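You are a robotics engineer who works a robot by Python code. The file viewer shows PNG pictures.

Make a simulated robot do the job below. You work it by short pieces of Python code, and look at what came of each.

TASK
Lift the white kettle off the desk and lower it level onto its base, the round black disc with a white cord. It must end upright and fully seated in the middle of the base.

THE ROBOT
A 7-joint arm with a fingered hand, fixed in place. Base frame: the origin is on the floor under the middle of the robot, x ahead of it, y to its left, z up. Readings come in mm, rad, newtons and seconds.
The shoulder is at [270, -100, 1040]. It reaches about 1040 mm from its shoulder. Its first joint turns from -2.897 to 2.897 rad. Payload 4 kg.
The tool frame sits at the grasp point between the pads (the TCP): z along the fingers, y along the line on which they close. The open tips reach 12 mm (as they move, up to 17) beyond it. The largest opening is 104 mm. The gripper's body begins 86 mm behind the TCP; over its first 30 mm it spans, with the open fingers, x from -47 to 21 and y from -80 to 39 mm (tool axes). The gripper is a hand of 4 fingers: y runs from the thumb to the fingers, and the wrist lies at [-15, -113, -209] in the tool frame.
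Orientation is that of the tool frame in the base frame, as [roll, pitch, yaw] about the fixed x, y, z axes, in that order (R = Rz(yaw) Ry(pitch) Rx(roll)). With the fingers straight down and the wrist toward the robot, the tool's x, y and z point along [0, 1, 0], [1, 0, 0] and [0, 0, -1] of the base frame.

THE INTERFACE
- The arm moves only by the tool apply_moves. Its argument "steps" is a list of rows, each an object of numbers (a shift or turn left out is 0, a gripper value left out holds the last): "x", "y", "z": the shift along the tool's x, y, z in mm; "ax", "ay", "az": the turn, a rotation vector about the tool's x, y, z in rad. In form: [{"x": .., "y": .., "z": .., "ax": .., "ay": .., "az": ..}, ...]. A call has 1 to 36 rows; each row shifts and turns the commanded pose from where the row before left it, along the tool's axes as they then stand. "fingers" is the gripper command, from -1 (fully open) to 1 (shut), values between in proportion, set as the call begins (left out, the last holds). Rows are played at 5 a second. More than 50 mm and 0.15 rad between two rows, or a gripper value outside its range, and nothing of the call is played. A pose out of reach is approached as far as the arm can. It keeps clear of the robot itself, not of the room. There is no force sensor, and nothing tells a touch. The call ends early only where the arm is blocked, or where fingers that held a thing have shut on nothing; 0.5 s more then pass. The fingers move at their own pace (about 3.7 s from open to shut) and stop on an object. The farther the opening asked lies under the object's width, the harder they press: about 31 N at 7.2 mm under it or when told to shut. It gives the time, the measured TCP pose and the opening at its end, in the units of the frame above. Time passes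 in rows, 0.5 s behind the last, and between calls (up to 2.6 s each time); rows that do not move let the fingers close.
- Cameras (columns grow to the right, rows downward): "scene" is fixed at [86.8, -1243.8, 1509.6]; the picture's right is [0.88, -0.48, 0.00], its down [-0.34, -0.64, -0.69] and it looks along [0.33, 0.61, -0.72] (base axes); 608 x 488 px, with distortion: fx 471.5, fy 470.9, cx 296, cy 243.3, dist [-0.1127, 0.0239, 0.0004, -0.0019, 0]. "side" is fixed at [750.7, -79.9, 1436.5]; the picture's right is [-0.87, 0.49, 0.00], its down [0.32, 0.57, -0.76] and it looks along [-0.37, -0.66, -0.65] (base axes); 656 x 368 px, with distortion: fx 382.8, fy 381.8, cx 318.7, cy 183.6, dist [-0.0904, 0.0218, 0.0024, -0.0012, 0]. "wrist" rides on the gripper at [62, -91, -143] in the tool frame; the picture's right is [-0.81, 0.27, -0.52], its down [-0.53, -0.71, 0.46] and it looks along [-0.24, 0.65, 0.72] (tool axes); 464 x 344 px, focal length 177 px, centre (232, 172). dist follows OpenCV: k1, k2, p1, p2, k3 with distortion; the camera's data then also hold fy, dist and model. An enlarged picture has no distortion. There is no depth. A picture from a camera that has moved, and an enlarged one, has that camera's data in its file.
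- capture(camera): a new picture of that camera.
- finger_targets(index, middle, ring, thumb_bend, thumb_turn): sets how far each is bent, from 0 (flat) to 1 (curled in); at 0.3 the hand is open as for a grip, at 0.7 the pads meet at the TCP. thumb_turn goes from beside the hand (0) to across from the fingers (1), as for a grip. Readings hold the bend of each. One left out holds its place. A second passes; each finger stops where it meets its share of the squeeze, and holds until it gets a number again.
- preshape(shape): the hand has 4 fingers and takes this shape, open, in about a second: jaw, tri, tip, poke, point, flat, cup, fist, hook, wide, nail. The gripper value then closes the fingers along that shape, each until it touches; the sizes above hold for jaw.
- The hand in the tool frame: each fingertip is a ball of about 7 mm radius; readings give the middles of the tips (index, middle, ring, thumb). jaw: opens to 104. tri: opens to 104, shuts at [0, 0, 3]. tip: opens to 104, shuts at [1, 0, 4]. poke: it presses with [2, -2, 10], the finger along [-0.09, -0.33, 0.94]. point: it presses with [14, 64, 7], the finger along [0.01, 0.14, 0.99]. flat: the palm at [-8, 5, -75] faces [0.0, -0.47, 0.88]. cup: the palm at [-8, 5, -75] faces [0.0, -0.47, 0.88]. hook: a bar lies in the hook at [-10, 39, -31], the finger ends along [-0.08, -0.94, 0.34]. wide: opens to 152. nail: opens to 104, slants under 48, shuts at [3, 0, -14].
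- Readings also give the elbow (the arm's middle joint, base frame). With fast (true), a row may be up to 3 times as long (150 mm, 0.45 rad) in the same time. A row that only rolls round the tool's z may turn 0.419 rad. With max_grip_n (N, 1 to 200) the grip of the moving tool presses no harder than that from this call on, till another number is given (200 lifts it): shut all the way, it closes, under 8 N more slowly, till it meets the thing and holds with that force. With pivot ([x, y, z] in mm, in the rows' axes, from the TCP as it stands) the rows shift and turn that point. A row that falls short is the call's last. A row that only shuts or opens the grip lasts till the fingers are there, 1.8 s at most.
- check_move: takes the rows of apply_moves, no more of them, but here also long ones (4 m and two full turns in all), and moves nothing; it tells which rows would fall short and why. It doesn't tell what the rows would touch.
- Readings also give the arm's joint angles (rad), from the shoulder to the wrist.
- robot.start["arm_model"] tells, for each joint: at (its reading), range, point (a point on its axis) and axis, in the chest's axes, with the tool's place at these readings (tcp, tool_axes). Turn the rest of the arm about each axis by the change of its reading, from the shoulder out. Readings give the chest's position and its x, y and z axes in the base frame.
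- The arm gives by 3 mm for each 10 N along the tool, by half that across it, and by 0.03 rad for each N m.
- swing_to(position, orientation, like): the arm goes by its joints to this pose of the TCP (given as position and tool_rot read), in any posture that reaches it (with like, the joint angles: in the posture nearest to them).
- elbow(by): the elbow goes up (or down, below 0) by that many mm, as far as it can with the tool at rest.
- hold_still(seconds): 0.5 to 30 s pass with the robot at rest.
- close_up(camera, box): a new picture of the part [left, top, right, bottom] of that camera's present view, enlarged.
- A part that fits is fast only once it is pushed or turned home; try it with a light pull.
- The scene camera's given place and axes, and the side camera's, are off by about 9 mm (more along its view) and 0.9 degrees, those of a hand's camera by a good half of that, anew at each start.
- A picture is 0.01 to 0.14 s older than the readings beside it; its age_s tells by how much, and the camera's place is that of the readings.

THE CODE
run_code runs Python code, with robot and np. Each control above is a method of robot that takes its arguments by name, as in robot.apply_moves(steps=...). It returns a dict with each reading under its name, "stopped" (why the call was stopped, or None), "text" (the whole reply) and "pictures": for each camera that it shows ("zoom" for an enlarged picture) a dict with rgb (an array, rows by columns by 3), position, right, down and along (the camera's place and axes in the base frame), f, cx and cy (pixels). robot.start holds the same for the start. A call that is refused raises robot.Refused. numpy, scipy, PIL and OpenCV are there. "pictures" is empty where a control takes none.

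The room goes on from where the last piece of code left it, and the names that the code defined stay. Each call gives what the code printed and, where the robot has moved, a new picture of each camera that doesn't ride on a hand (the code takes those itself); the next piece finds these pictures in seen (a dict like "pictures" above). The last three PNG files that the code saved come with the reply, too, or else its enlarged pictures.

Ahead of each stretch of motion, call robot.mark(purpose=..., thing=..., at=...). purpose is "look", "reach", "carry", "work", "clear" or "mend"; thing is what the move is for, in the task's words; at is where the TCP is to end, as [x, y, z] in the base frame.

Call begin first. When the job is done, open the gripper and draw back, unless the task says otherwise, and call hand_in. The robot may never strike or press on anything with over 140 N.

Request:
begin()

```text
The code runs in /workdir/runs/start0.
t: 0.0
position: [144.8, -480.7, 999.8]
tool_rot: [-3.139, -0.002, 1.571]
opening: 103.9
shape: jaw
bend: [0.3, 0.3, 0.3, 0.3, 0.97]
fingertips: [[6.2, 58.3, 3.0], [-10.7, 58.3, 3.9], [-28.7, 59.3, 0.0], [-0.2, -59.6, 2.1]]
joint angles: [2.117, 0.284, -0.002, 2.03, 0.572, 1.255, -2.421]
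elbow: [188.5, -234.8, 1437.4]
chest position: [271.6, -1.8, 1039.5]
chest axes: [[1.0, -0.0002, -0.001], [0.0002, 1.0, 0.0017], [0.001, -0.0017, 1.0]]
at 0 s; pictures: scene, side
```

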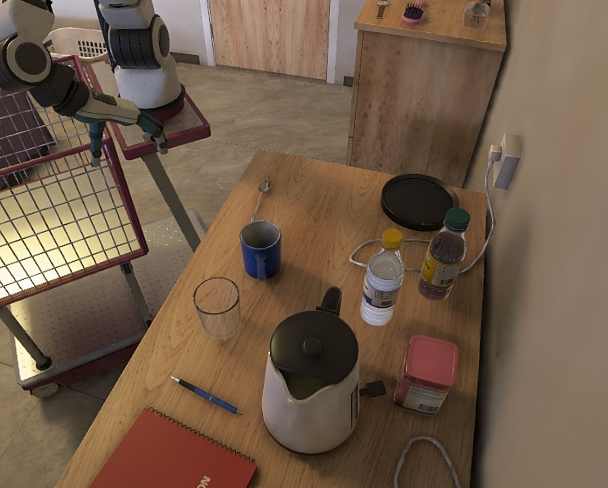

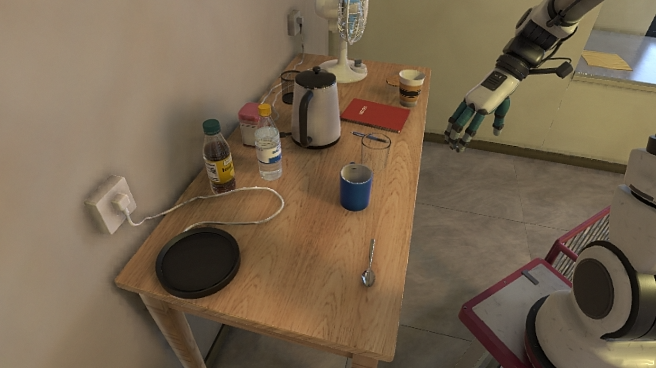

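```python
print(robot.start.keys())
print(robot.start['arm_model'])
for k,v in robot.start['pictures'].items():
    print(k,{a:b for a,b in v.items() if a!='rgb'})
from PIL import Image
import cv2
def save(p,n):
    Image.fromarray(p['rgb']).save(n)
z1=robot.close_up(camera='scene',box=[230,270,410,470]);z2=robot.close_up(camera='side',box=[260,55,380,165])
for i,z in enumerate([z1,z2]):
    p=z['pictures']['zoom'];print({a:b for a,b in p.items() if a!='rgb'},p['rgb'].shape);save(p,f'z{i}.png')
w=robot.capture(camera='wrist');print(w['text']);save(w['pictures']['wrist'],'w.png')
```

```text
dict_keys(['stopped', 'text', 't', 'position', 'tool_rot', 'opening', 'shape', 'bend', 'fingertips', 'joint angles', 'elbow', 'chest position', 'chest axes', 'pictures', 'arm_model'])
{'at': [2.11674, 0.28466, -0.00192, 2.02964, 0.57194, 1.25542, -2.42025], 'range': [[-2.86234, 2.86234], [-1.46608, 2.05949], [-2.56563, 2.56563], [0.03491, 2.56563], [-2.86234, 2.86234], [-2.00713, 2.00713], [-3.00197, 3.00197]], 'point': [[-0.9, -98.5, -142.9], [-1.1, -98.3, 1.1], [-19.8, -128.6, 123.2], [-83.3, -232.2, 397.0], [-143.6, -331.0, 345.1], [-241.5, -491.9, 172.2], [-199.3, -492.0, 116.3]], 'axis': [[0.001, -0.0017, -1.0], [0.8546, -0.5192, 0.0018], [-0.1468, -0.2384, 0.96], [0.8537, -0.5208, 0.0012], [-0.3829, -0.6293, -0.6762], [0.5268, -0.7501, 0.3997], [0.6027, -0.002, -0.798]], 'slides': [False, False, False, False, False, False, False], 'tcp': [-127.8, -477.4, -36.9], 'tool_axes': [[0.0002, 1.0, -0.0023], [1.0, -0.0002, 0.001], [0.001, -0.0023, -1.0]]}
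scene {'position': array([   86.8, -1243.8,  1509.6]), 'right': array([ 0.8796, -0.4756,  0.    ]), 'down': array([-0.344 , -0.6362, -0.6905]), 'along': array([ 0.3284,  0.6074, -0.7233]), 'f': 471.5, 'cx': 296.0, 'cy': 243.3, 'fy': 470.9, 'dist': array([-0.1127,  0.0239,  0.0004, -0.0019,  0.    ]), 'model': 'radial', 'age_s': 0.039}
wrist {'position': array([  53.5, -418.7, 1142.3]), 'right': array([ 0.2761, -0.8113,  0.5153]), 'down': array([-0.7134, -0.5323, -0.4558]), 'along': array([ 0.644 , -0.2418, -0.7258]), 'f': 177.0, 'cx': 232.0, 'cy': 172.0, 'age_s': 0.019}
side {'position': array([ 750.7,  -79.9, 1436.5]), 'right': array([-0.872 ,  0.4895,  0.    ]), 'down': array([ 0.3188,  0.5679, -0.7588]), 'along': array([-0.3715, -0.6617, -0.6513]), 'f': 382.8, 'cx': 318.7, 'cy': 183.6, 'fy': 381.8, 'dist': array([-0.0904,  0.0218,  0.0024, -0.0012,  0.    ]), 'model': 'radial', 'age_s': 0.049}
{'position': array([   86.8, -1243.8,  1509.6]), 'right': array([ 0.8796, -0.4756,  0.    ]), 'down': array([-0.344 , -0.6362, -0.6905]), 'along': array([ 0.3284,  0.6074, -0.7233]), 'f': 1102.3, 'cx': 244.8, 'cy': -62.6, 'age_s': 0.039} (486, 608, 3)
{'position': array([ 750.7,  -79.9, 1436.5]), 'right': array([-0.872 ,  0.4895,  0.    ]), 'down': array([ 0.3188,  0.5679, -0.7588]), 'along': array([-0.3715, -0.6617, -0.6513]), 'f': 1271.1, 'cx': 323.2, 'cy': 435.0, 'age_s': 0.049} (373, 656, 3)
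taken
at 0 s; pictures: z0.png, z1.png, w.png
```

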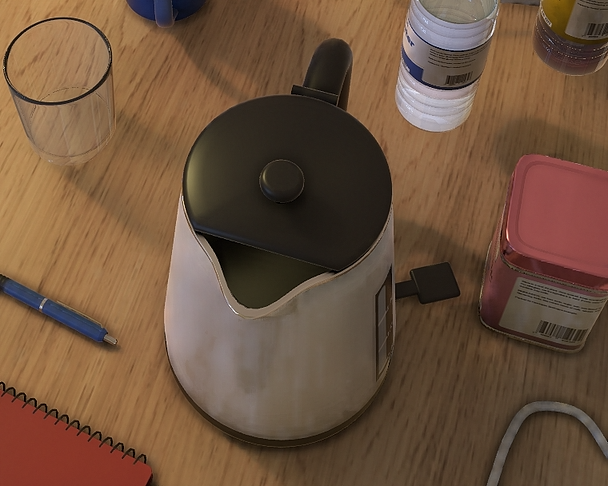

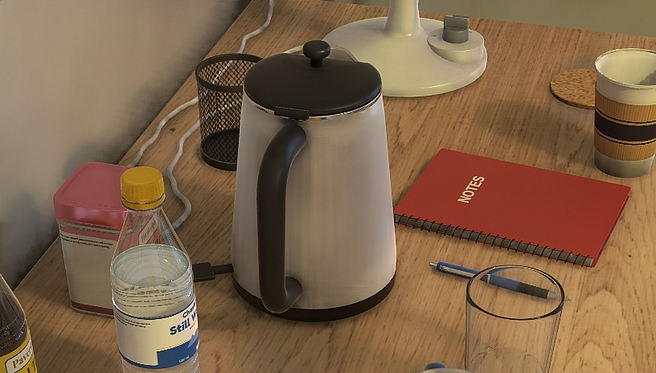

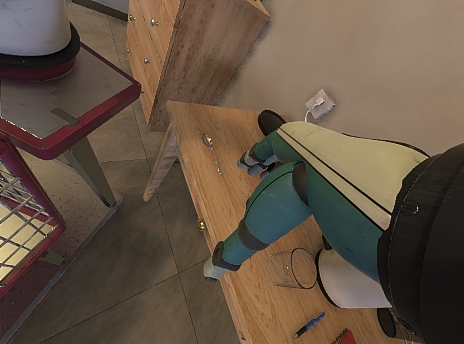

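```python
Z={}
def cu(name,cam,box,scale=1):
    p=robot.close_up(camera=cam,box=box)['pictures']['zoom'];Z[name]=p
    im=Image.fromarray(p['rgb'])
    if scale!=1: im=im.resize((int(im.width*scale),int(im.height*scale)),Image.LANCZOS)
    im.save(name+'.png');print(name,p['f'],p['cx'],p['cy'],p['rgb'].shape)
    return p
Z['k_sc']=z1['pictures']['zoom'];Z['k_si']=z2['pictures']['zoom']
cu('b_sc','scene',[370,160,470,240]);cu('b_si','side',[140,215,260,305]);cu('h_si','side',[275,75,345,160])
```

```text
b_sc 2770.2 -436.7 503.3 (486, 608, 3)
b_si 1533.7 812.7 -126.2 (373, 656, 3)
h_si 1652.9 365.7 475.2 (373, 656, 3)
at 0 s; pictures: b_sc.png, b_si.png, h_si.png
```

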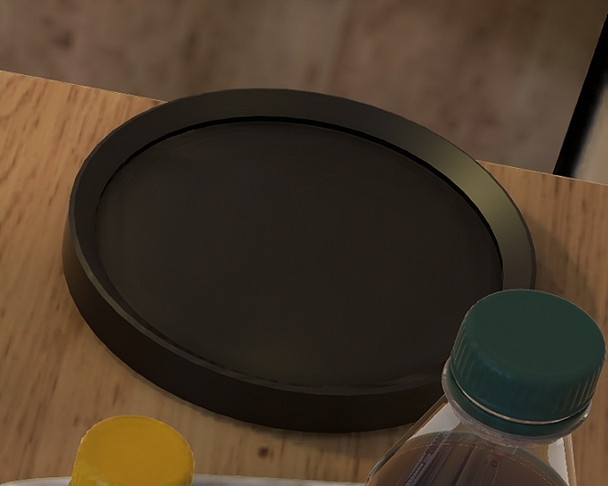

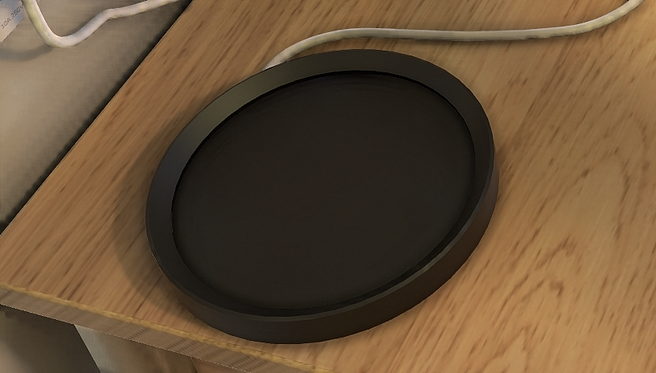

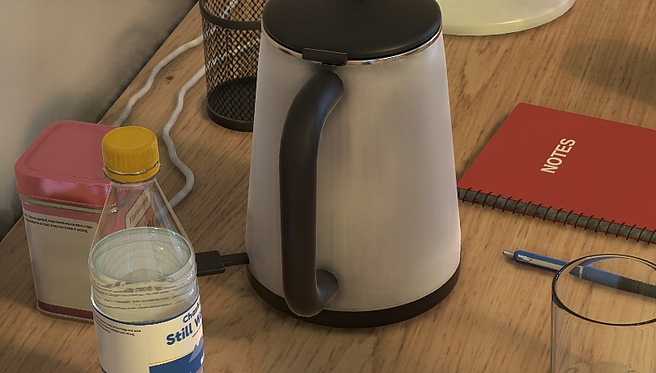

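```python
from scipy.spatial.transform import Rotation as Rot
from scipy.optimize import least_squares
np.set_printoptions(precision=3,suppress=True,linewidth=150)
def Rc(p): 
    M=np.array([p['right'],p['down'],p['along']]).T
    u,s,vt=np.linalg.svd(M);return u@vt
def ray(p,uv):
    if 'dist' in p:
        K=np.array([[p['f'],0,p['cx']],[0,p['fy'],p['cy']],[0,0,1.]])
        n=cv2.undistortPoints(np.array([[uv]],float),K,np.array(p['dist']))[0,0]
    else: n=[(uv[0]-p['cx'])/p['f'],(uv[1]-p['cy'])/p['f']]
    d=Rc(p)@np.array([n[0],n[1],1]);return np.array(p['position'],float),d/np.linalg.norm(d)
def proj(p,X):
    X=np.atleast_2d(X);c=(X-p['position'])@Rc(p)
    if 'dist' in p:
        K=np.array([[p['f'],0,p['cx']],[0,p['fy'],p['cy']],[0,0,1.]])
        return cv2.projectPoints(c,np.zeros(3),np.zeros(3),K,np.array(p['dist']))[0][:,0]
    return c[:,:2]/c[:,2:]*p['f']+[p['cx'],p['cy']]
def tri(*obs):
    A=np.zeros((3,3));b=np.zeros(3);rs=[ray(p,uv) for p,uv in obs]
    for o,d in rs:
        M=np.eye(3)-np.outer(d,d);A+=M;b+=M@o
    X=np.linalg.solve(A,b);return X,[round(float(np.linalg.norm(np.cross(X-o,d))),1) for o,d in rs]
def onz(p,uv,z):
    o,d=ray(p,uv);return o+d*(z-o[2])/d[2]
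S=robot.start['pictures']
print('knob',tri((Z['k_sc'],(282,178)),(Z['k_si'],(317,47))))
print('switch',tri((Z['k_sc'],(435,281)),(Z['k_si'],(199,270))))
print('pen tip',tri((Z['k_sc'],(116,342)),(Z['k_si'],(430,264))))
print('base',tri((Z['b_sc'],(302,240)),(Z['b_si'],(321,183))))
print('yellow cap',tri((Z['b_sc'],(134,448)),(Z['k_si'],(142,177))))
print('glass',tri((Z['k_sc'],(58,61)),(Z['k_si'],(515,292))))
print('green cap',tri((Z['b_sc'],(533,335)),(S['side'],(211,123))))
print('mug',tri((S['scene'],(260,235)),(S['side'],(356,173))))
print('corner',tri((S['scene'],(257,150)),(S['side'],(394,355))))
print('corner2',tri((S['scene'],(488,193)),(S['side'],(114,280))))
cu('f_sc','scene',[70,90,190,180]);cu('f_si','side',[425,90,525,160]);cu('t_sc','scene',[290,275,370,345])
```

```text
knob (array([ 255.197, -973.898,  988.598]), [0.4, 0.4])
switch (array([ 370.255, -993.323,  792.645]), [1.6, 1.6])
pen tip (array([ 162.003, -920.584,  773.938]), [0.4, 0.4])
base (array([ 732.82 , -650.549,  789.484]), [5.4, 5.4])
yellow cap (array([ 467.76 , -855.256,  982.575]), [2.6, 2.6])
glass (array([ 201.304, -743.745,  859.984]), [0.4, 0.4])
green cap (array([ 599.844, -865.552,  972.793]), [3.9, 3.9])
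mug (array([ 328.937, -650.534,  865.461]), [0.0, 0.0])
corner (array([ 488.707, -280.048,  780.706]), [1.5, 1.5])
corner2 (array([ 906.826, -700.157,  774.048]), [8.6, 8.6])
f_sc 2250.0 1117.3 775.5 (486, 608, 3)
f_si 1942.8 -486.3 494.5 (373, 656, 3)
t_sc 3235.4 68.1 -218.2 (486, 608, 3)
at 0 s; pictures: f_sc.png, f_si.png, t_sc.png
```

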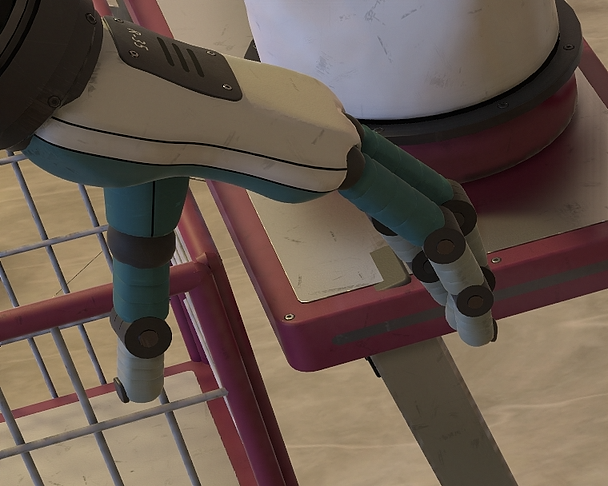

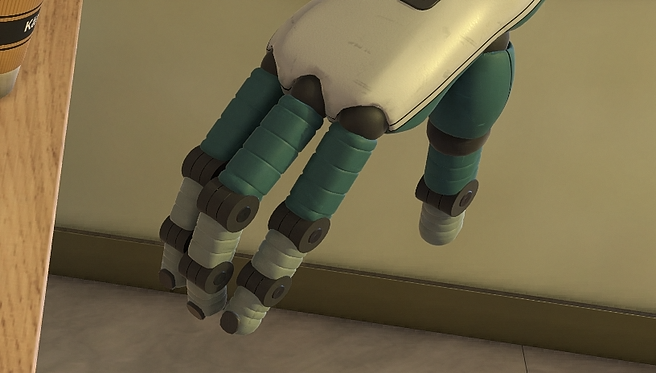

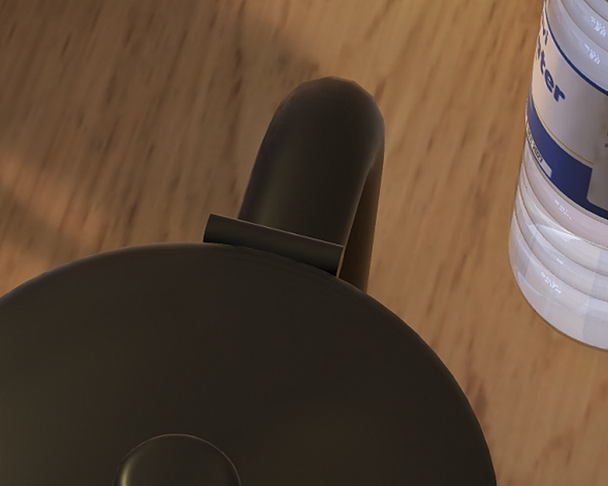

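```python
def Rt(r): return Rot.from_euler('xyz',r['tool_rot']).as_matrix()
def tips(r): return np.array(r['position'])+np.array(r['fingertips'])@Rt(r).T
T0=tips(robot.start);print(T0)
def overlay(p,pts,name,rad=None,lines=[],sc=1.5,gain=1.0):
    im=cv2.resize(p['rgb'],None,fx=sc,fy=sc,interpolation=cv2.INTER_CUBIC)
    if gain!=1: im=(255*(im/255.)**(1/gain)).astype(np.uint8)
    for X in pts:
        uv=(proj(p,X)[0]+.5)*sc-.5
        r=2 if rad is None else rad*p['f']/np.dot(X-p['position'],p['along'])*sc
        cv2.circle(im,tuple(int(round(a*16)) for a in uv),int(r*16),(255,0,0),1,cv2.LINE_AA,4)
    for i,L in enumerate(lines):
        uv=(proj(p,L)+.5)*sc-.5
        cv2.polylines(im,[np.round(uv*16).astype(np.int32)],False,[(0,255,0),(255,255,0),(0,255,255),(255,0,255)][i%4],1,cv2.LINE_AA,4)
    Image.fromarray(im).save(name)
overlay(Z['f_sc'],T0,'o1.png',7);overlay(Z['f_si'],T0,'o2.png',7)
print(proj(Z['f_sc'],T0),proj(Z['f_si'],T0))
cu('w0','wrist',[250,230,400,344],1.5)
```

```text
[[ 203.091 -474.482  996.661]
 [ 203.092 -491.38   995.727]
 [ 204.106 -509.388  999.589]
 [  85.195 -480.908  997.854]]
[[440.625 325.531]
 [454.003 350.131]
 [468.519 365.708]
 [133.442 420.411]] [[249.328 326.575]
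 [216.887 306.532]
 [184.25  276.424]
 [448.32  233.954]]
w0 534.2 -48.6 -175.0 (344, 464, 3)
at 0 s; pictures: o1.png, o2.png, w0.png
```

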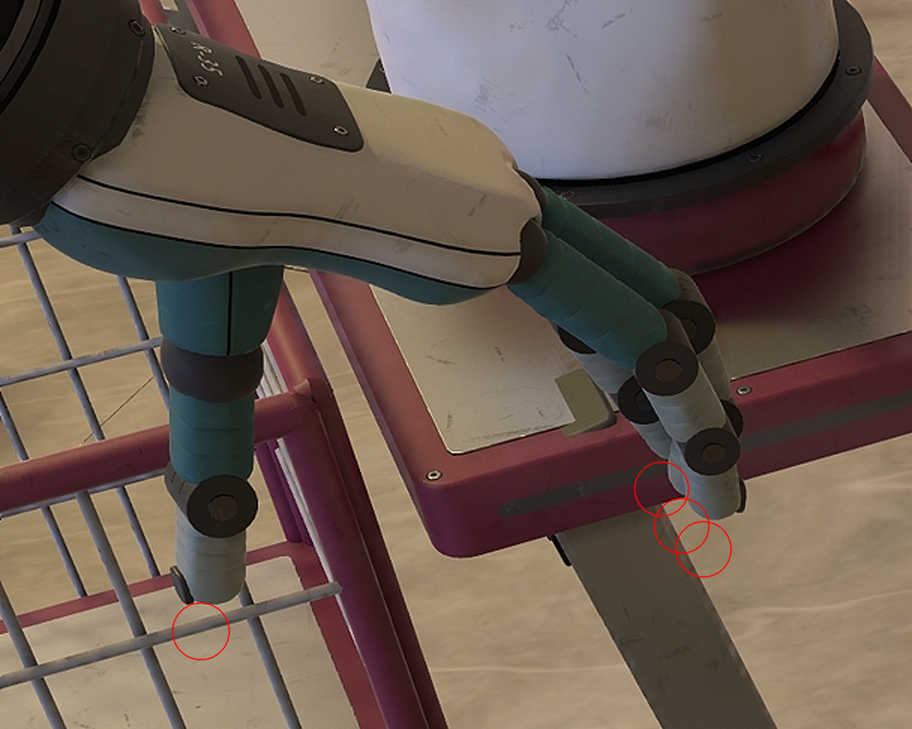

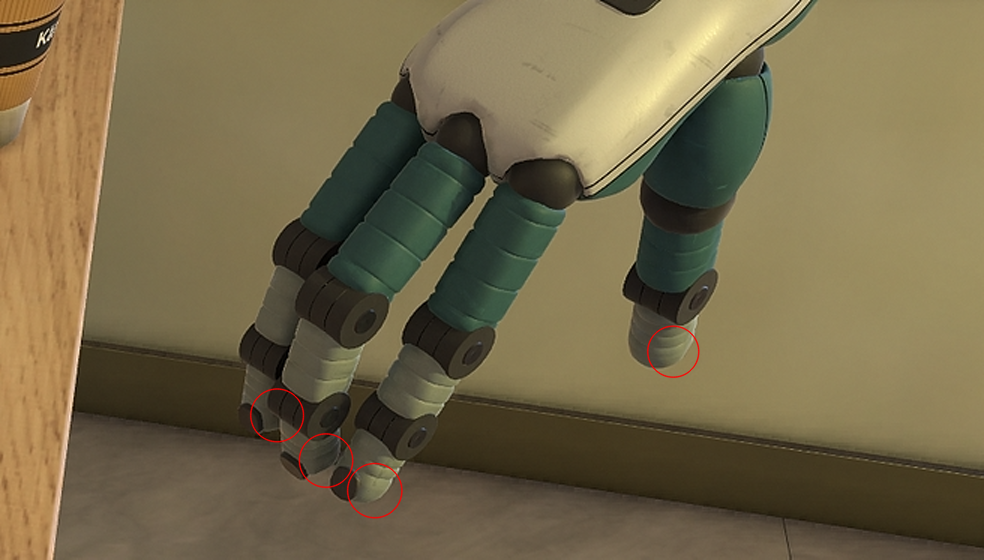

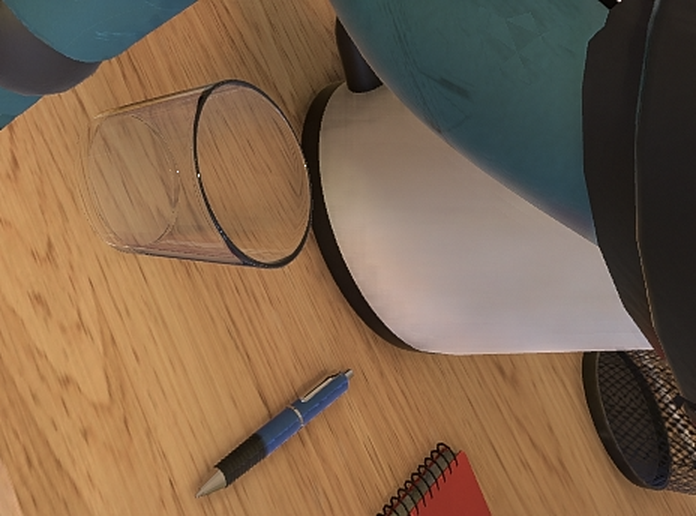

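```python
cu('a_sc','scene',[225,140,325,230],1.5);cu('a_si','side',[300,230,440,368],1.5);cu('a_w','wrist',[155,85,290,190],2)
```

```text
a_sc 2524.6 417.0 557.8 (486, 608, 3)
a_si 996.6 189.9 -121.2 (373, 656, 3)
a_w 579.9 263.1 285.0 (344, 464, 3)
at 0 s; pictures: a_sc.png, a_si.png, a_w.png
```

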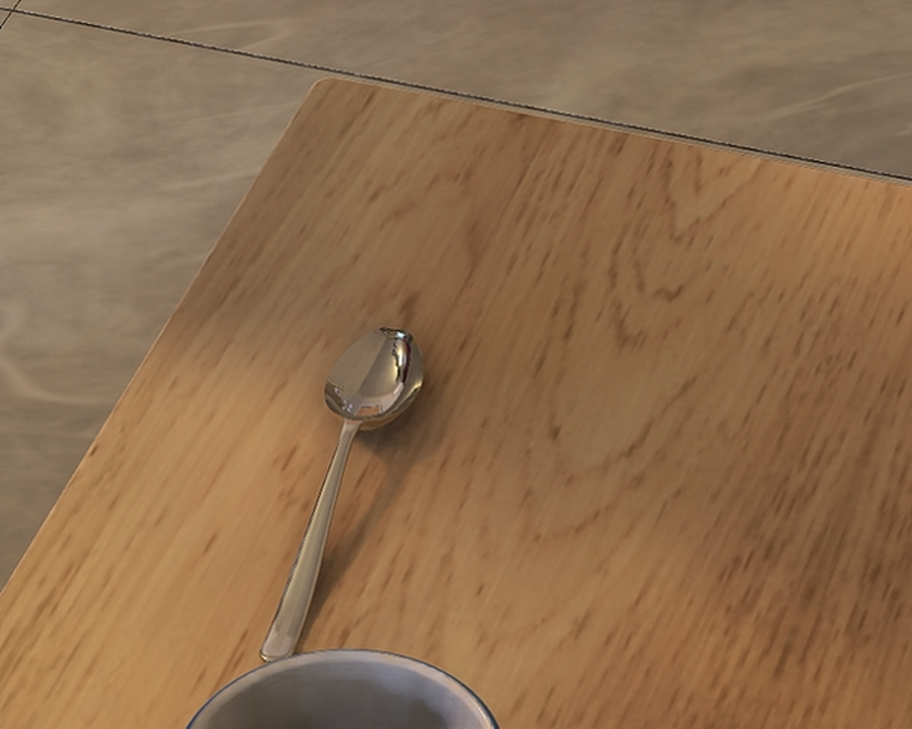

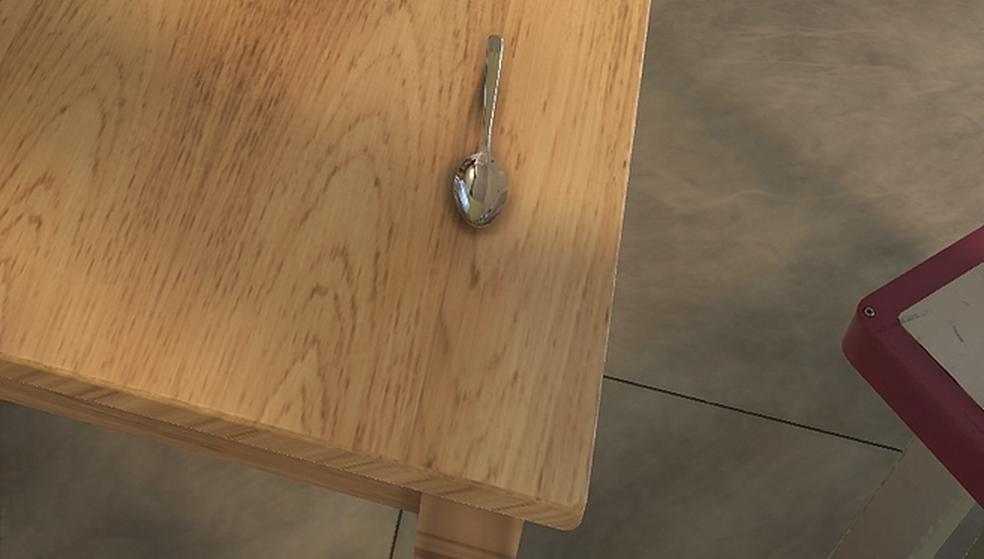

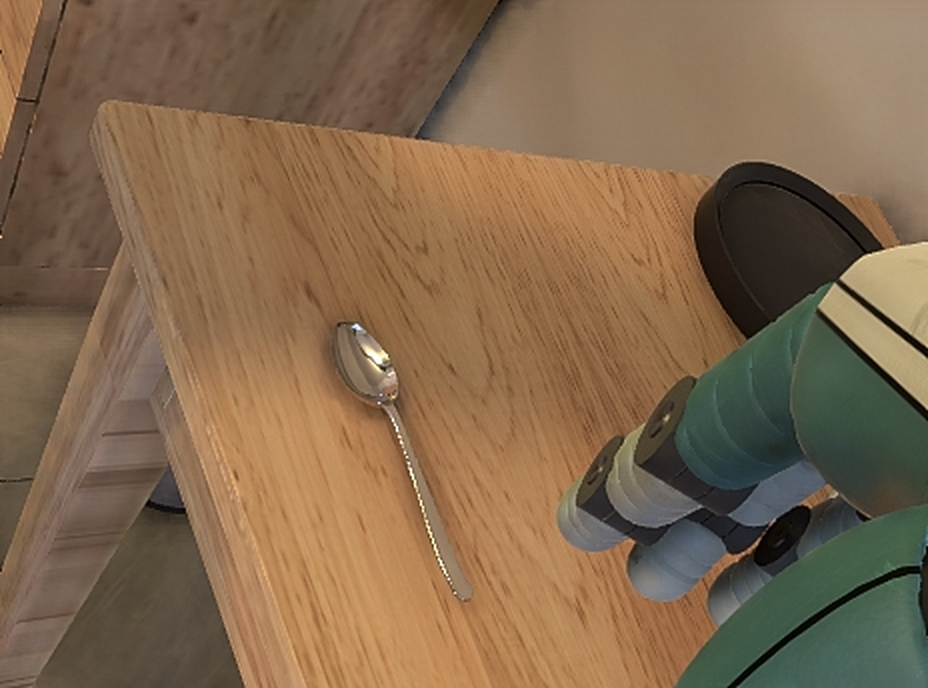

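```python
cu('s_sc','scene',[450,125,545,205],1.5);cu('s_si','side',[70,165,190,295],1.5);cu('s_w','wrist',[250,75,345,145],2)
```

```text
s_sc 2707.6 -891.4 709.8 (486, 608, 3)
s_si 1053.3 862.8 54.3 (373, 656, 3)
s_w 864.6 -87.9 474.8 (344, 464, 3)
at 0 s; pictures: s_sc.png, s_si.png, s_w.png
```

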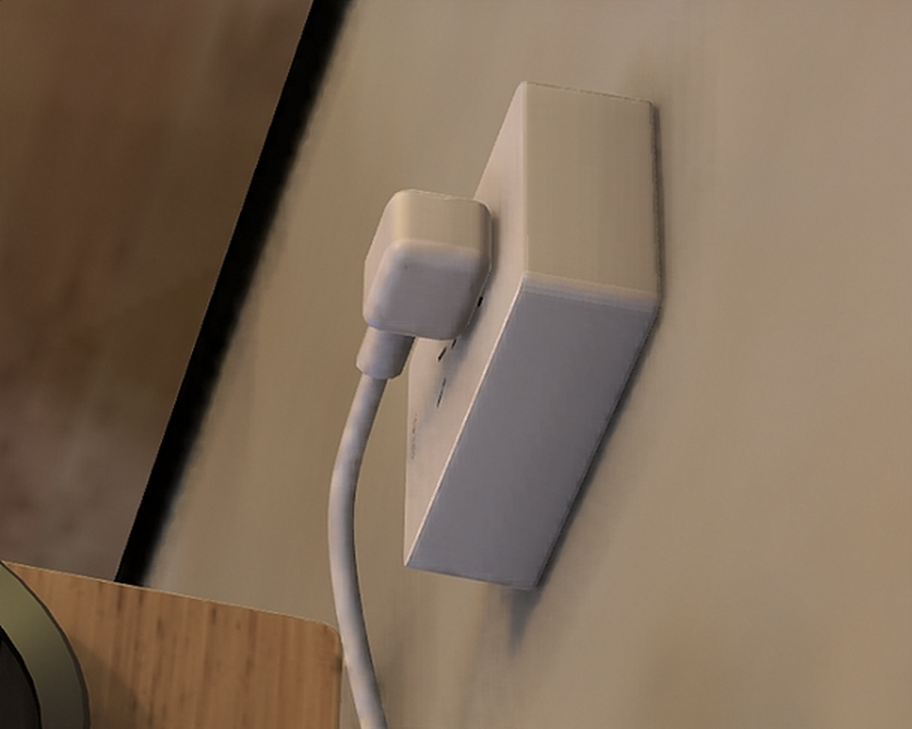

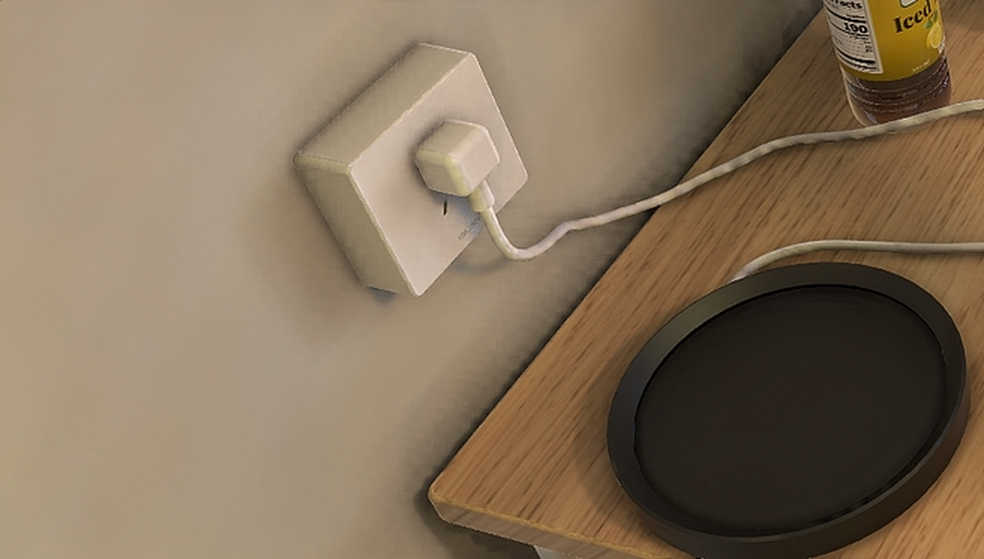

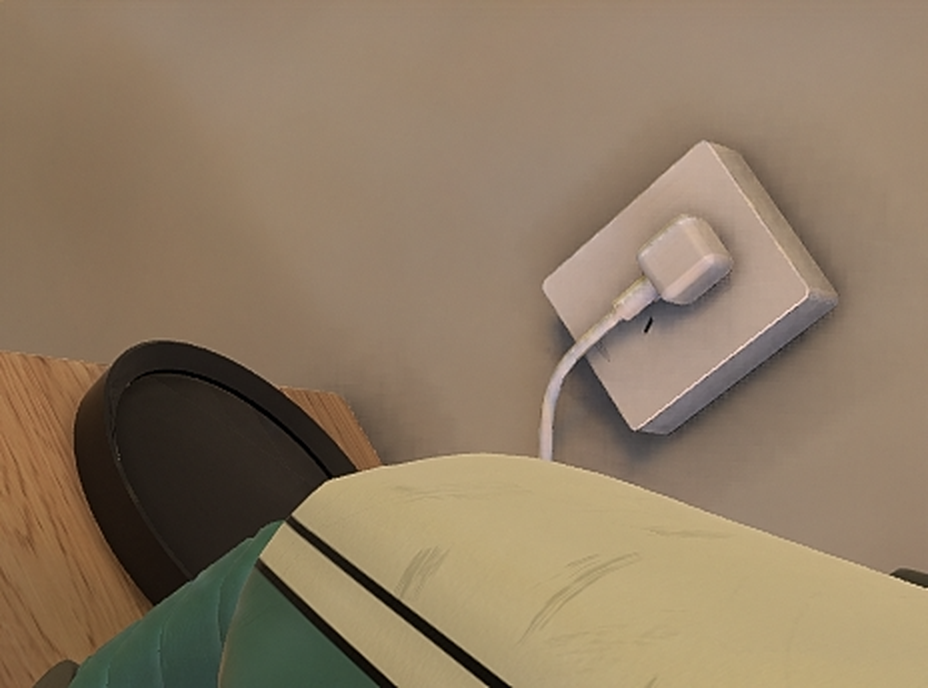

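```python
cu('p_sc','scene',[135,360,275,480],1.5);cu('p_si','side',[330,90,420,150],1.5);cu('m_sc','scene',[180,210,300,345],1.5)
```

```text
p_sc 1777.3 658.9 -443.6 (486, 608, 3)
p_si 2320.9 -18.2 577.6 (373, 656, 3)
m_sc 1679.8 505.4 119.6 (486, 608, 3)
at 0 s; pictures: p_sc.png, p_si.png, m_sc.png
```

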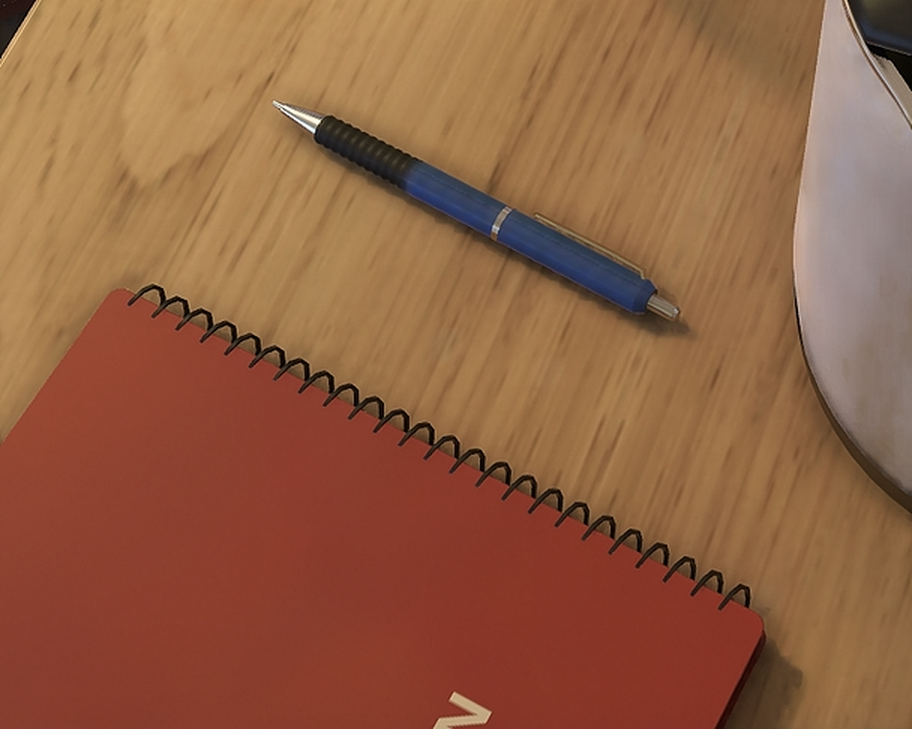

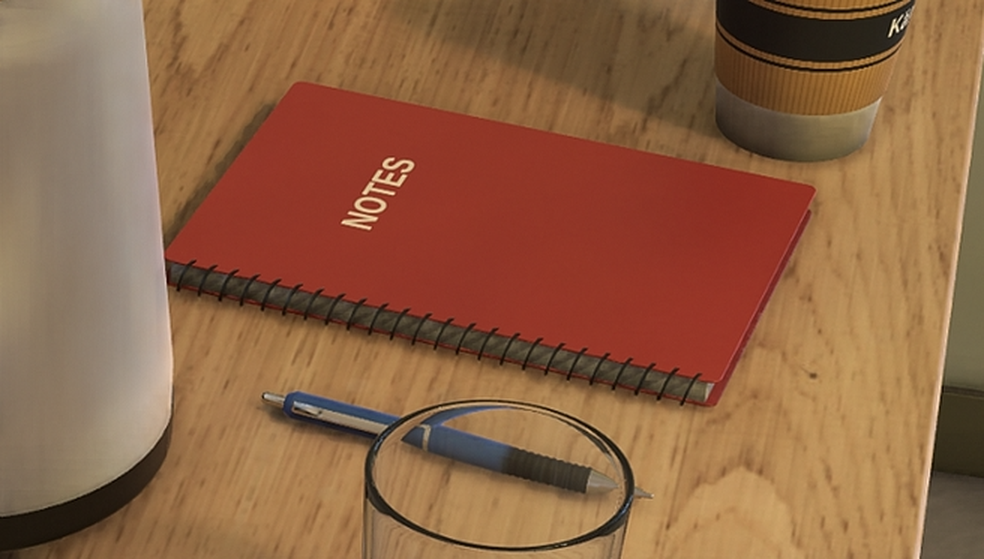

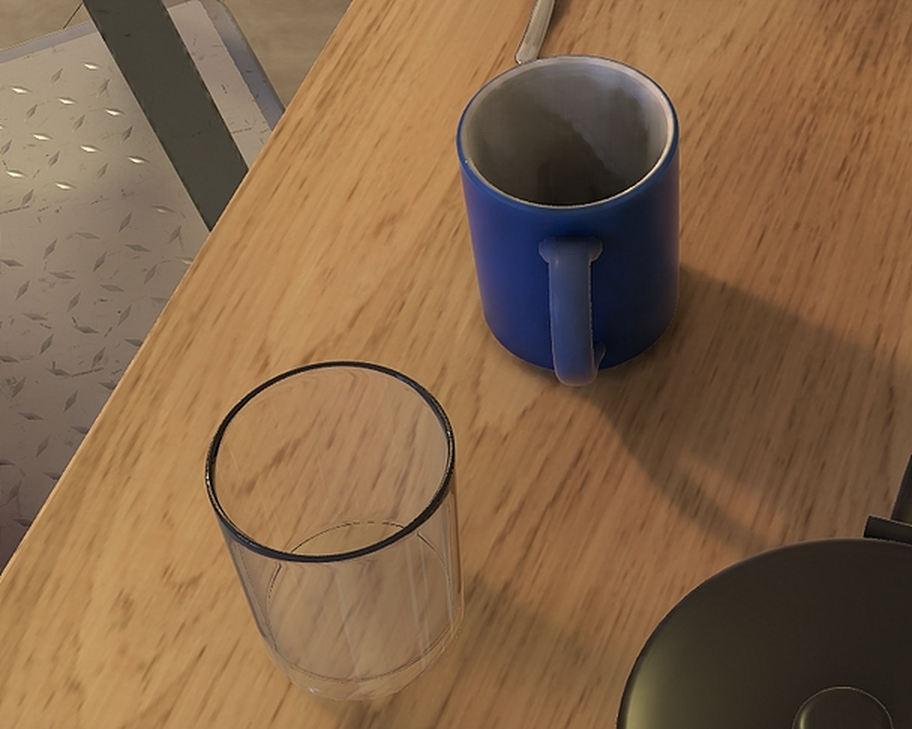

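```python
cu('m_si','side',[320,125,410,215],1.5);cu('bo_si','side',[190,95,300,200],1.5);cu('bo_sc','scene',[345,200,490,335],1.5)
```

```text
m_si 1570.5 136.3 243.4 (373, 656, 3)
bo_si 1335.8 588.5 315.3 (373, 656, 3)
bo_sc 1656.7 -132.3 155.7 (486, 608, 3)
at 0 s; pictures: m_si.png, bo_si.png, bo_sc.png
```

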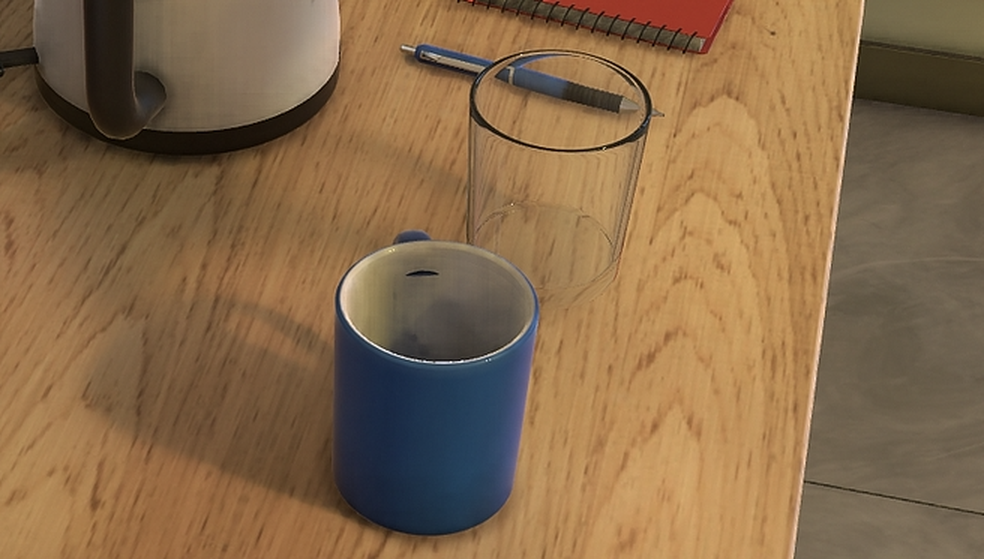

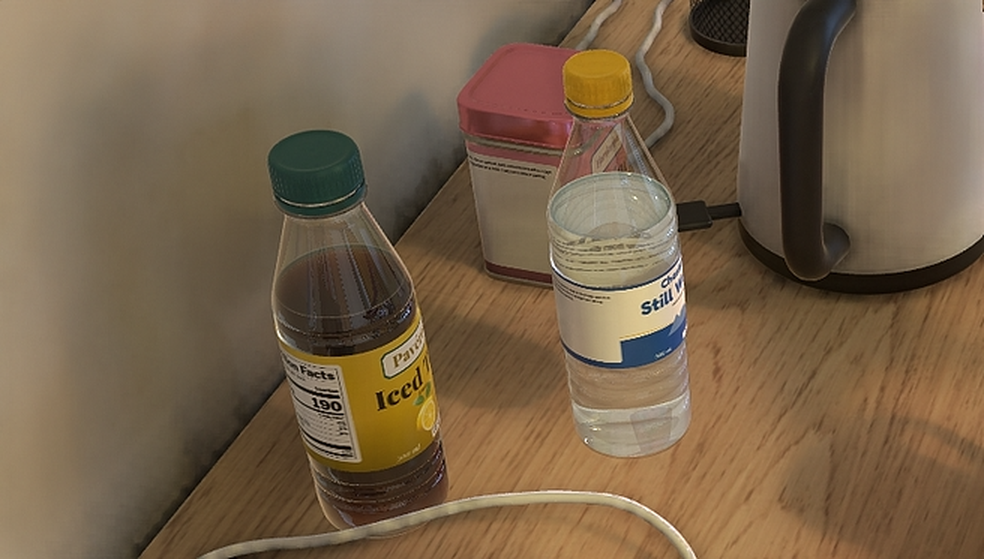

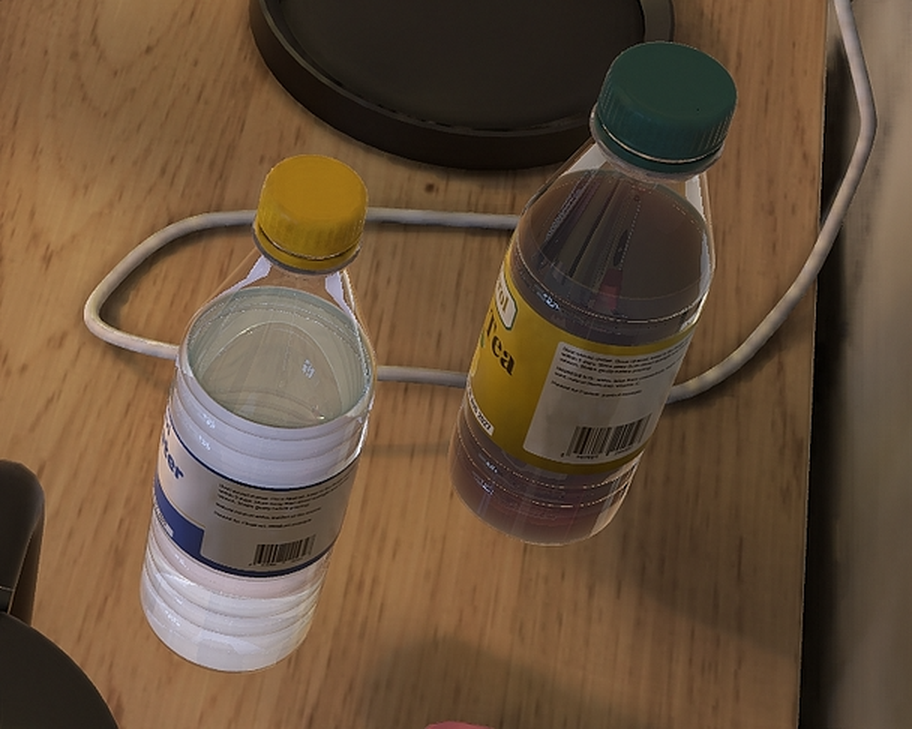

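```python
def camof(n): return 'scene' if n.endswith('_sc') else 'side' if n.endswith('_si') else 'wrist'
def U(n,u,v,s=1.5): return (n,((u+.5)/s-.5,(v+.5)/s-.5))
LM={
'corner1':[U('a_sc',322,79),U('a_si',580,508),U('a_w',104,102,2)],
'corner2':[U('s_sc',336,628),U('s_si',430,493),U('s_w',343,395,2)],
'spoon_end':[U('a_sc',274,657),U('a_si',495,37),U('a_w',465,598,2)],
'spoon_neck':[U('a_sc',352,422),U('a_si',486,152),U('a_w',387,403,2)],
'spoon_tip':[U('a_sc',395,329),U('a_si',477,227),U('a_w',347,322,2)],
'sockTF':[U('s_sc',525,83),U('s_si',349,168),U('s_w',705,142,2)],
'sockTN':[U('s_sc',524,277),U('s_si',473,54),U('s_w',808,291,2)],
'sockBN':[U('s_sc',406,567),U('s_si',527,177),U('s_w',635,431,2)],
'sockBF':[U('s_si',416,295),U('s_w',542,287,2)],
'pen_tip':[U('p_sc',273,103),U('p_si',654,496),U('w0',196,496)],
'pen_end':[U('p_sc',678,315),U('p_si',263,397),U('w0',351,372)],
'pen_ring':[U('p_sc',501,223),U('w0',297,416)],
'N1':[U('p_sc',454,692),U('p_si',371,231)],
'N2':[U('p_sc',491,711),U('p_si',342,224)],
'nb1':[U('p_sc',115,290),U('p_si',718,381)],
'nb2':[U('p_sc',764,620),U('w0',464,452)],
'glass':[U('m_sc',331,461),U('m_si',561,100),U('w0',254,173)],
'mug':[U('m_sc',568,133),U('m_si',437,303)],
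'ycap':[U('bo_sc',315,187),U('bo_si',597,66)],
'gcap':[U('bo_sc',673,79),U('bo_si',313,153)],
'knob':[U('k_sc',282,179,1),U('k_si',317,47,1)],
'screw':[U('f_sc',289,317,1),U('a_si',869,312)],
'hingeL':[U('t_sc',209,222,1),U('h_si',347,56,1)],
'hingeR':[U('t_sc',342,253,1),U('h_si',303,52,1)],
}
KN=[(T0[3],U('f_sc',211,574)),(T0[2],U('f_sc',714,493)),(T0[3],U('f_si',659,341)),(T0[0],U('f_si',364,476)),(T0[1],U('f_si',311,451)),(T0[2],U('f_si',268,408)),
    (T0[0],U('a_w',590,520,2)),(T0[1],U('a_w',660,570,2))]
print(proj(Z['a_w'],T0)*2)
CAL={'scene':np.zeros(6),'side':np.zeros(6),'wrist':np.zeros(6)}
def corr(p,cam,cal=None):
    c=(cal or CAL)[cam];R=Rc(p);q=dict(p);q['position']=np.array(p['position'])+R@c[:3]
    R2=R@Rot.from_rotvec(c[3:]).as_matrix();q['right'],q['down'],q['along']=R2.T;return q
def C(n,cal=None): return corr(Z[n],camof(n),cal)
for k,o in LM.items(): print(k,tri(*[(Z[n],uv) for n,uv in o]))
```

```text
[[ 588.153  512.67 ]
 [ 656.459  563.5  ]
 [ 743.154  600.583]
 [ 400.444 1201.057]]
corner1 (array([ 488.733, -279.413,  772.238]), [9.0, 1.7, 8.8])
corner2 (array([ 904.643, -698.401,  768.366]), [9.1, 5.6, 4.2])
spoon_end (array([ 360.528, -522.03 ,  772.221]), [7.3, 2.1, 8.1])
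spoon_neck (array([ 418.8  , -452.018,  783.069]), [7.1, 1.3, 7.2])
spoon_tip (array([ 449.093, -418.046,  781.262]), [7.9, 0.7, 7.7])
sockTF (array([ 870.922, -715.657,  963.408]), [9.1, 5.9, 4.1])
sockTN (array([ 812.487, -772.267,  963.124]), [8.8, 5.7, 3.9])
sockBN (array([ 811.758, -772.923,  880.297]), [8.0, 4.3, 4.5])
sockBF (array([ 866.539, -714.152,  877.423]), [1.0, 1.0])
pen_tip (array([  79.956, -804.488,  772.698]), [1.9, 3.6, 4.1])
pen_end (array([ 160.144, -921.121,  770.987]), [2.3, 3.2, 4.2])
pen_ring (array([ 126.136, -870.738,  772.005]), [1.6, 1.6])
N1 (array([  72.109, -987.392,  780.42 ]), [1.2, 1.2])
N2 (array([  78.862, -996.256,  780.778]), [1.3, 1.3])
nb1 (array([  25.714, -843.384,  781.793]), [1.4, 1.4])
nb2 (array([  146.01 , -1007.019,   774.89 ]), [2.3, 2.3])
glass (array([ 197.779, -744.061,  857.167]), [4.3, 2.7, 5.8])
mug (array([ 329.629, -649.081,  865.092]), [0.7, 0.7])
ycap (array([ 467.563, -856.203,  982.318]), [2.6, 2.6])
gcap (array([ 600.868, -864.551,  973.053]), [4.2, 4.2])
knob (array([ 254.96 , -974.325,  988.384]), [0.4, 0.4])
screw (array([ 240.609, -254.968,  820.952]), [85.4, 85.4])
hingeL (array([ 298.471, -911.098,  966.697]), [1.0, 1.0])
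hingeR (array([ 318.885, -930.406,  966.024]), [0.8, 0.8])
at 0 s; pictures: none, as the robot has not moved
```

```python
LM.pop('screw',None)
names=list(LM)
def run_ba(extra=None,verbose=True):
    global CAL,PT,BAres
    names=list(LM)
    X0=np.array([tri(*[(C(n),uv) for n,uv in LM[k]])[0] for k in names])
    def unpack(x): return {'scene':x[:6],'side':x[6:12],'wrist':x[12:18]},dict(zip(names,x[18:].reshape(-1,3)))
    def res(x):
        cal,P=unpack(x);r=[];cache={}
        def cc(n):
            if n not in cache: cache[n]=C(n,cal)
            return cache[n]
        for k in names:
            for n,uv in LM[k]:
                p=cc(n);d=np.dot(P[k]-p['position'],p['along'])
                r+=list((proj(p,P[k])[0]-uv)*d/p['f']/0.6)
        for X,(n,uv) in KN:
            p=cc(n);d=np.dot(X-p['position'],p['along'])
            r+=list((proj(p,X)[0]-uv)*d/p['f']/1.5)
        for c,s in (('scene',1),('side',1),('wrist',.6)):
            r+=list(cal[c]/(np.array([6,6,10,.011,.011,.011])*s))
        r+=[(P['corner1'][2]-P['corner2'][2])/1,(P['N1'][2]-P['nb1'][2])/1,(P['nb2'][2]-P['nb1'][2])/1,(P['sockTF'][2]-P['sockTN'][2])/1,((P['pen_tip'][2]+P['pen_end'][2])/2-5-P['corner1'][2])/1.5]
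        r+=list((P['sockTN']-P['sockBN'])[:2])+list((P['sockTF']-P['sockBF'])[:2])
        if extra: r+=extra(cal,P,cc)
        return np.array(r)
    x0=np.r_[CAL['scene'],CAL['side'],CAL['wrist'],X0.ravel()]
    s=least_squares(res,x0,loss='soft_l1',f_scale=2,x_scale='jac');BAres=s
    CAL,PT=unpack(s.x)
    if verbose:
        print(s.cost,CAL)
        cov=np.linalg.inv(s.jac.T@s.jac);sd=np.sqrt(np.diag(cov))[18:].reshape(-1,3)
        for i,k in enumerate(names): print(k,PT[k],tri(*[(C(n),uv) for n,uv in LM[k]])[1],sd[i].round(1))
        for X,(n,uv) in KN: print(n,(proj(C(n),X)[0]-uv)*np.dot(X-C(n)['position'],C(n)['along'])/Z[n]['f'])
run_ba()
```

```text
17.08271422749599 {'scene': array([-0.588,  2.808,  6.488, -0.01 , -0.004, -0.006]), 'side': array([ 0.06 ,  1.05 , -5.006, -0.002,  0.001,  0.002]), 'wrist': array([-0.031, -2.068, -0.486, -0.005, -0.   , -0.001])}
corner1 [ 485.786 -278.997  761.787] [0.1, 0.0, 0.1] [2.3 2.  1.9]
corner2 [ 903.296 -698.875  761.718] [0.2, 0.6, 0.6] [4.8 3.2 2.1]
spoon_end [ 357.573 -523.975  763.889] [0.6, 0.7, 1.0] [1.5 1.2 1.8]
spoon_neck [ 415.777 -453.269  774.451] [0.5, 0.1, 0.6] [1.8 1.3 1.8]
spoon_tip [ 446.067 -418.922  772.275] [0.2, 0.9, 1.0] [2.  1.5 1.8]
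sockTF [ 868.752 -715.303  958.037] [0.1, 0.1, 0.1] [4.6 3.1 1.6]
sockTN [ 810.055 -772.233  958.196] [0.5, 0.6, 0.3] [4.3 3.1 1.5]
sockBN [ 809.754 -773.089  874.963] [0.3, 0.4, 0.2] [4.3 3.1 1.7]
sockBF [ 869.236 -715.453  874.327] [0.5, 0.5] [4.6 3.1 1.8]
pen_tip [  76.03  -809.322  766.211] [0.2, 0.3, 0.2] [1.6 2.3 1.8]
pen_end [ 157.067 -925.491  766.198] [0.1, 0.2, 0.2] [1.9 2.9 1.9]
pen_ring [ 123.702 -877.391  767.872] [0.9, 0.9] [1.8 2.7 1.9]
N1 [  67.244 -991.358  772.845] [0.1, 0.1] [2.2 3.4 2. ]
N2 [   74.089 -1000.206   773.282] [0.1, 0.1] [2.2 3.4 2.1]
nb1 [  19.498 -847.394  772.885] [0.2, 0.2] [1.9 2.6 1.9]
nb2 [  143.585 -1012.752   773.198] [0.4, 0.4] [2.2 3.5 2. ]
glass [ 194.593 -748.041  851.593] [0.5, 0.1, 0.5] [1.3 1.9 1.4]
mug [ 323.005 -653.626  855.176] [0.0, 0.0] [1.5 1.5 1.3]
ycap [ 462.66  -860.04   976.046] [0.2, 0.2] [2.5 2.8 1.2]
gcap [ 597.042 -866.98   966.409] [0.1, 0.1] [3.2 3.  1.4]
knob [ 250.481 -977.929  983.683] [0.0, 0.0] [2.1 3.3 1.3]
hingeL [ 293.523 -915.167  961.184] [0.2, 0.2] [2.  2.9 1.2]
hingeR [ 314.128 -934.261  960.657] [0.3, 0.3] [2.1 3.  1.3]
f_sc [-0.119 -0.045]
f_sc [0.67  0.303]
f_si [ 0.136 -0.093]
f_si [-0.327  0.8  ]
f_si [ 0.925 -0.44 ]
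f_si [-0.55  -0.917]
a_w [-0.203 -0.22 ]
a_w [-0.574 -0.115]
at 0 s; pictures: none, as the robot has not moved
```

```python
def circ(c,r,n=73):
    a=np.linspace(0,2*np.pi,n);return np.array(c)+np.c_[r*np.cos(a),r*np.sin(a),0*a]
def fitcirc(obs,x0,fixz=None):
    def res(x):
        z=x[2] if fixz is None else fixz
        return [np.linalg.norm(onz(C(n),uv,z)[:2]-x[:2])-x[3] for n,l in obs.items() for uv in l]
    s=least_squares(res,x0);return s.x,np.abs(s.fun).max()
print('base rim',fitcirc({'b_sc':[(70,212),(84,162),(150,110),(255,88),(350,99),(450,141),(510,195),(535,258),(250,386),(330,395),(150,339),(90,278)],
 'b_si':[(146,220),(165,153),(220,96),(290,60),(365,49),(440,67),(485,112),(495,160),(470,222),(400,282),(280,320),(200,305),(160,267)]},[730,-650,780,90]))
print('base inner top',fitcirc({'b_sc':[(97,205),(130,155),(180,129),(260,116),(350,128),(430,163),(480,207),(503,260)],
 'b_si':[(172,212),(188,161),(240,107),(300,79),(355,71),(420,85),(460,118),(473,150)]},[730,-650,780,90]))
print('base bottom',fitcirc({'b_sc':[(64,262),(85,322),(140,375),(220,415),(320,432),(400,425)],
 'b_si':[(200,321),(280,343),(370,327),(440,285),(485,228),(498,190)]},[730,-650,780,90]))
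print('kettle bottom',fitcirc({'k_sc':[(180,390),(220,432),(275,448),(330,438),(370,403)],
 'k_si':[(236,290),(260,311),(320,322),(365,312),(392,291)]},[250,-978,761,80]))
print('lid',fitcirc({'k_sc':[(182,185),(200,135),(240,104),(285,95),(350,116),(385,160),(391,200),(375,243)],
 'k_si':[(244,85),(262,61),(350,58),(381,82),(360,107),(320,115),(262,105)]},[250,-978,960,65]))
cu('k2_si','side',[275,60,355,155],1.5);cu('k2_sc','scene',[255,280,370,460],1.5)
```

```text
base rim (array([ 727.45 , -653.727,  783.467,   90.095]), np.float64(2.648690792465274))
base inner top (array([ 728.146, -652.85 ,  777.799,   78.805]), np.float64(0.8121459975399006))
base bottom (array([ 727.6  , -653.899,  763.718,   90.234]), np.float64(0.666365865477232))
kettle bottom (array([ 259.668, -968.054,  762.521,   77.916]), np.float64(0.708592464059123))
lid (array([ 260.012, -968.314,  957.65 ,   59.261]), np.float64(2.9666056656138338))
k2_si 1473.4 342.1 483.3 (373, 656, 3)
k2_sc 1231.7 258.9 -96.1 (486, 608, 3)
at 0 s; pictures: k2_si.png, k2_sc.png
```

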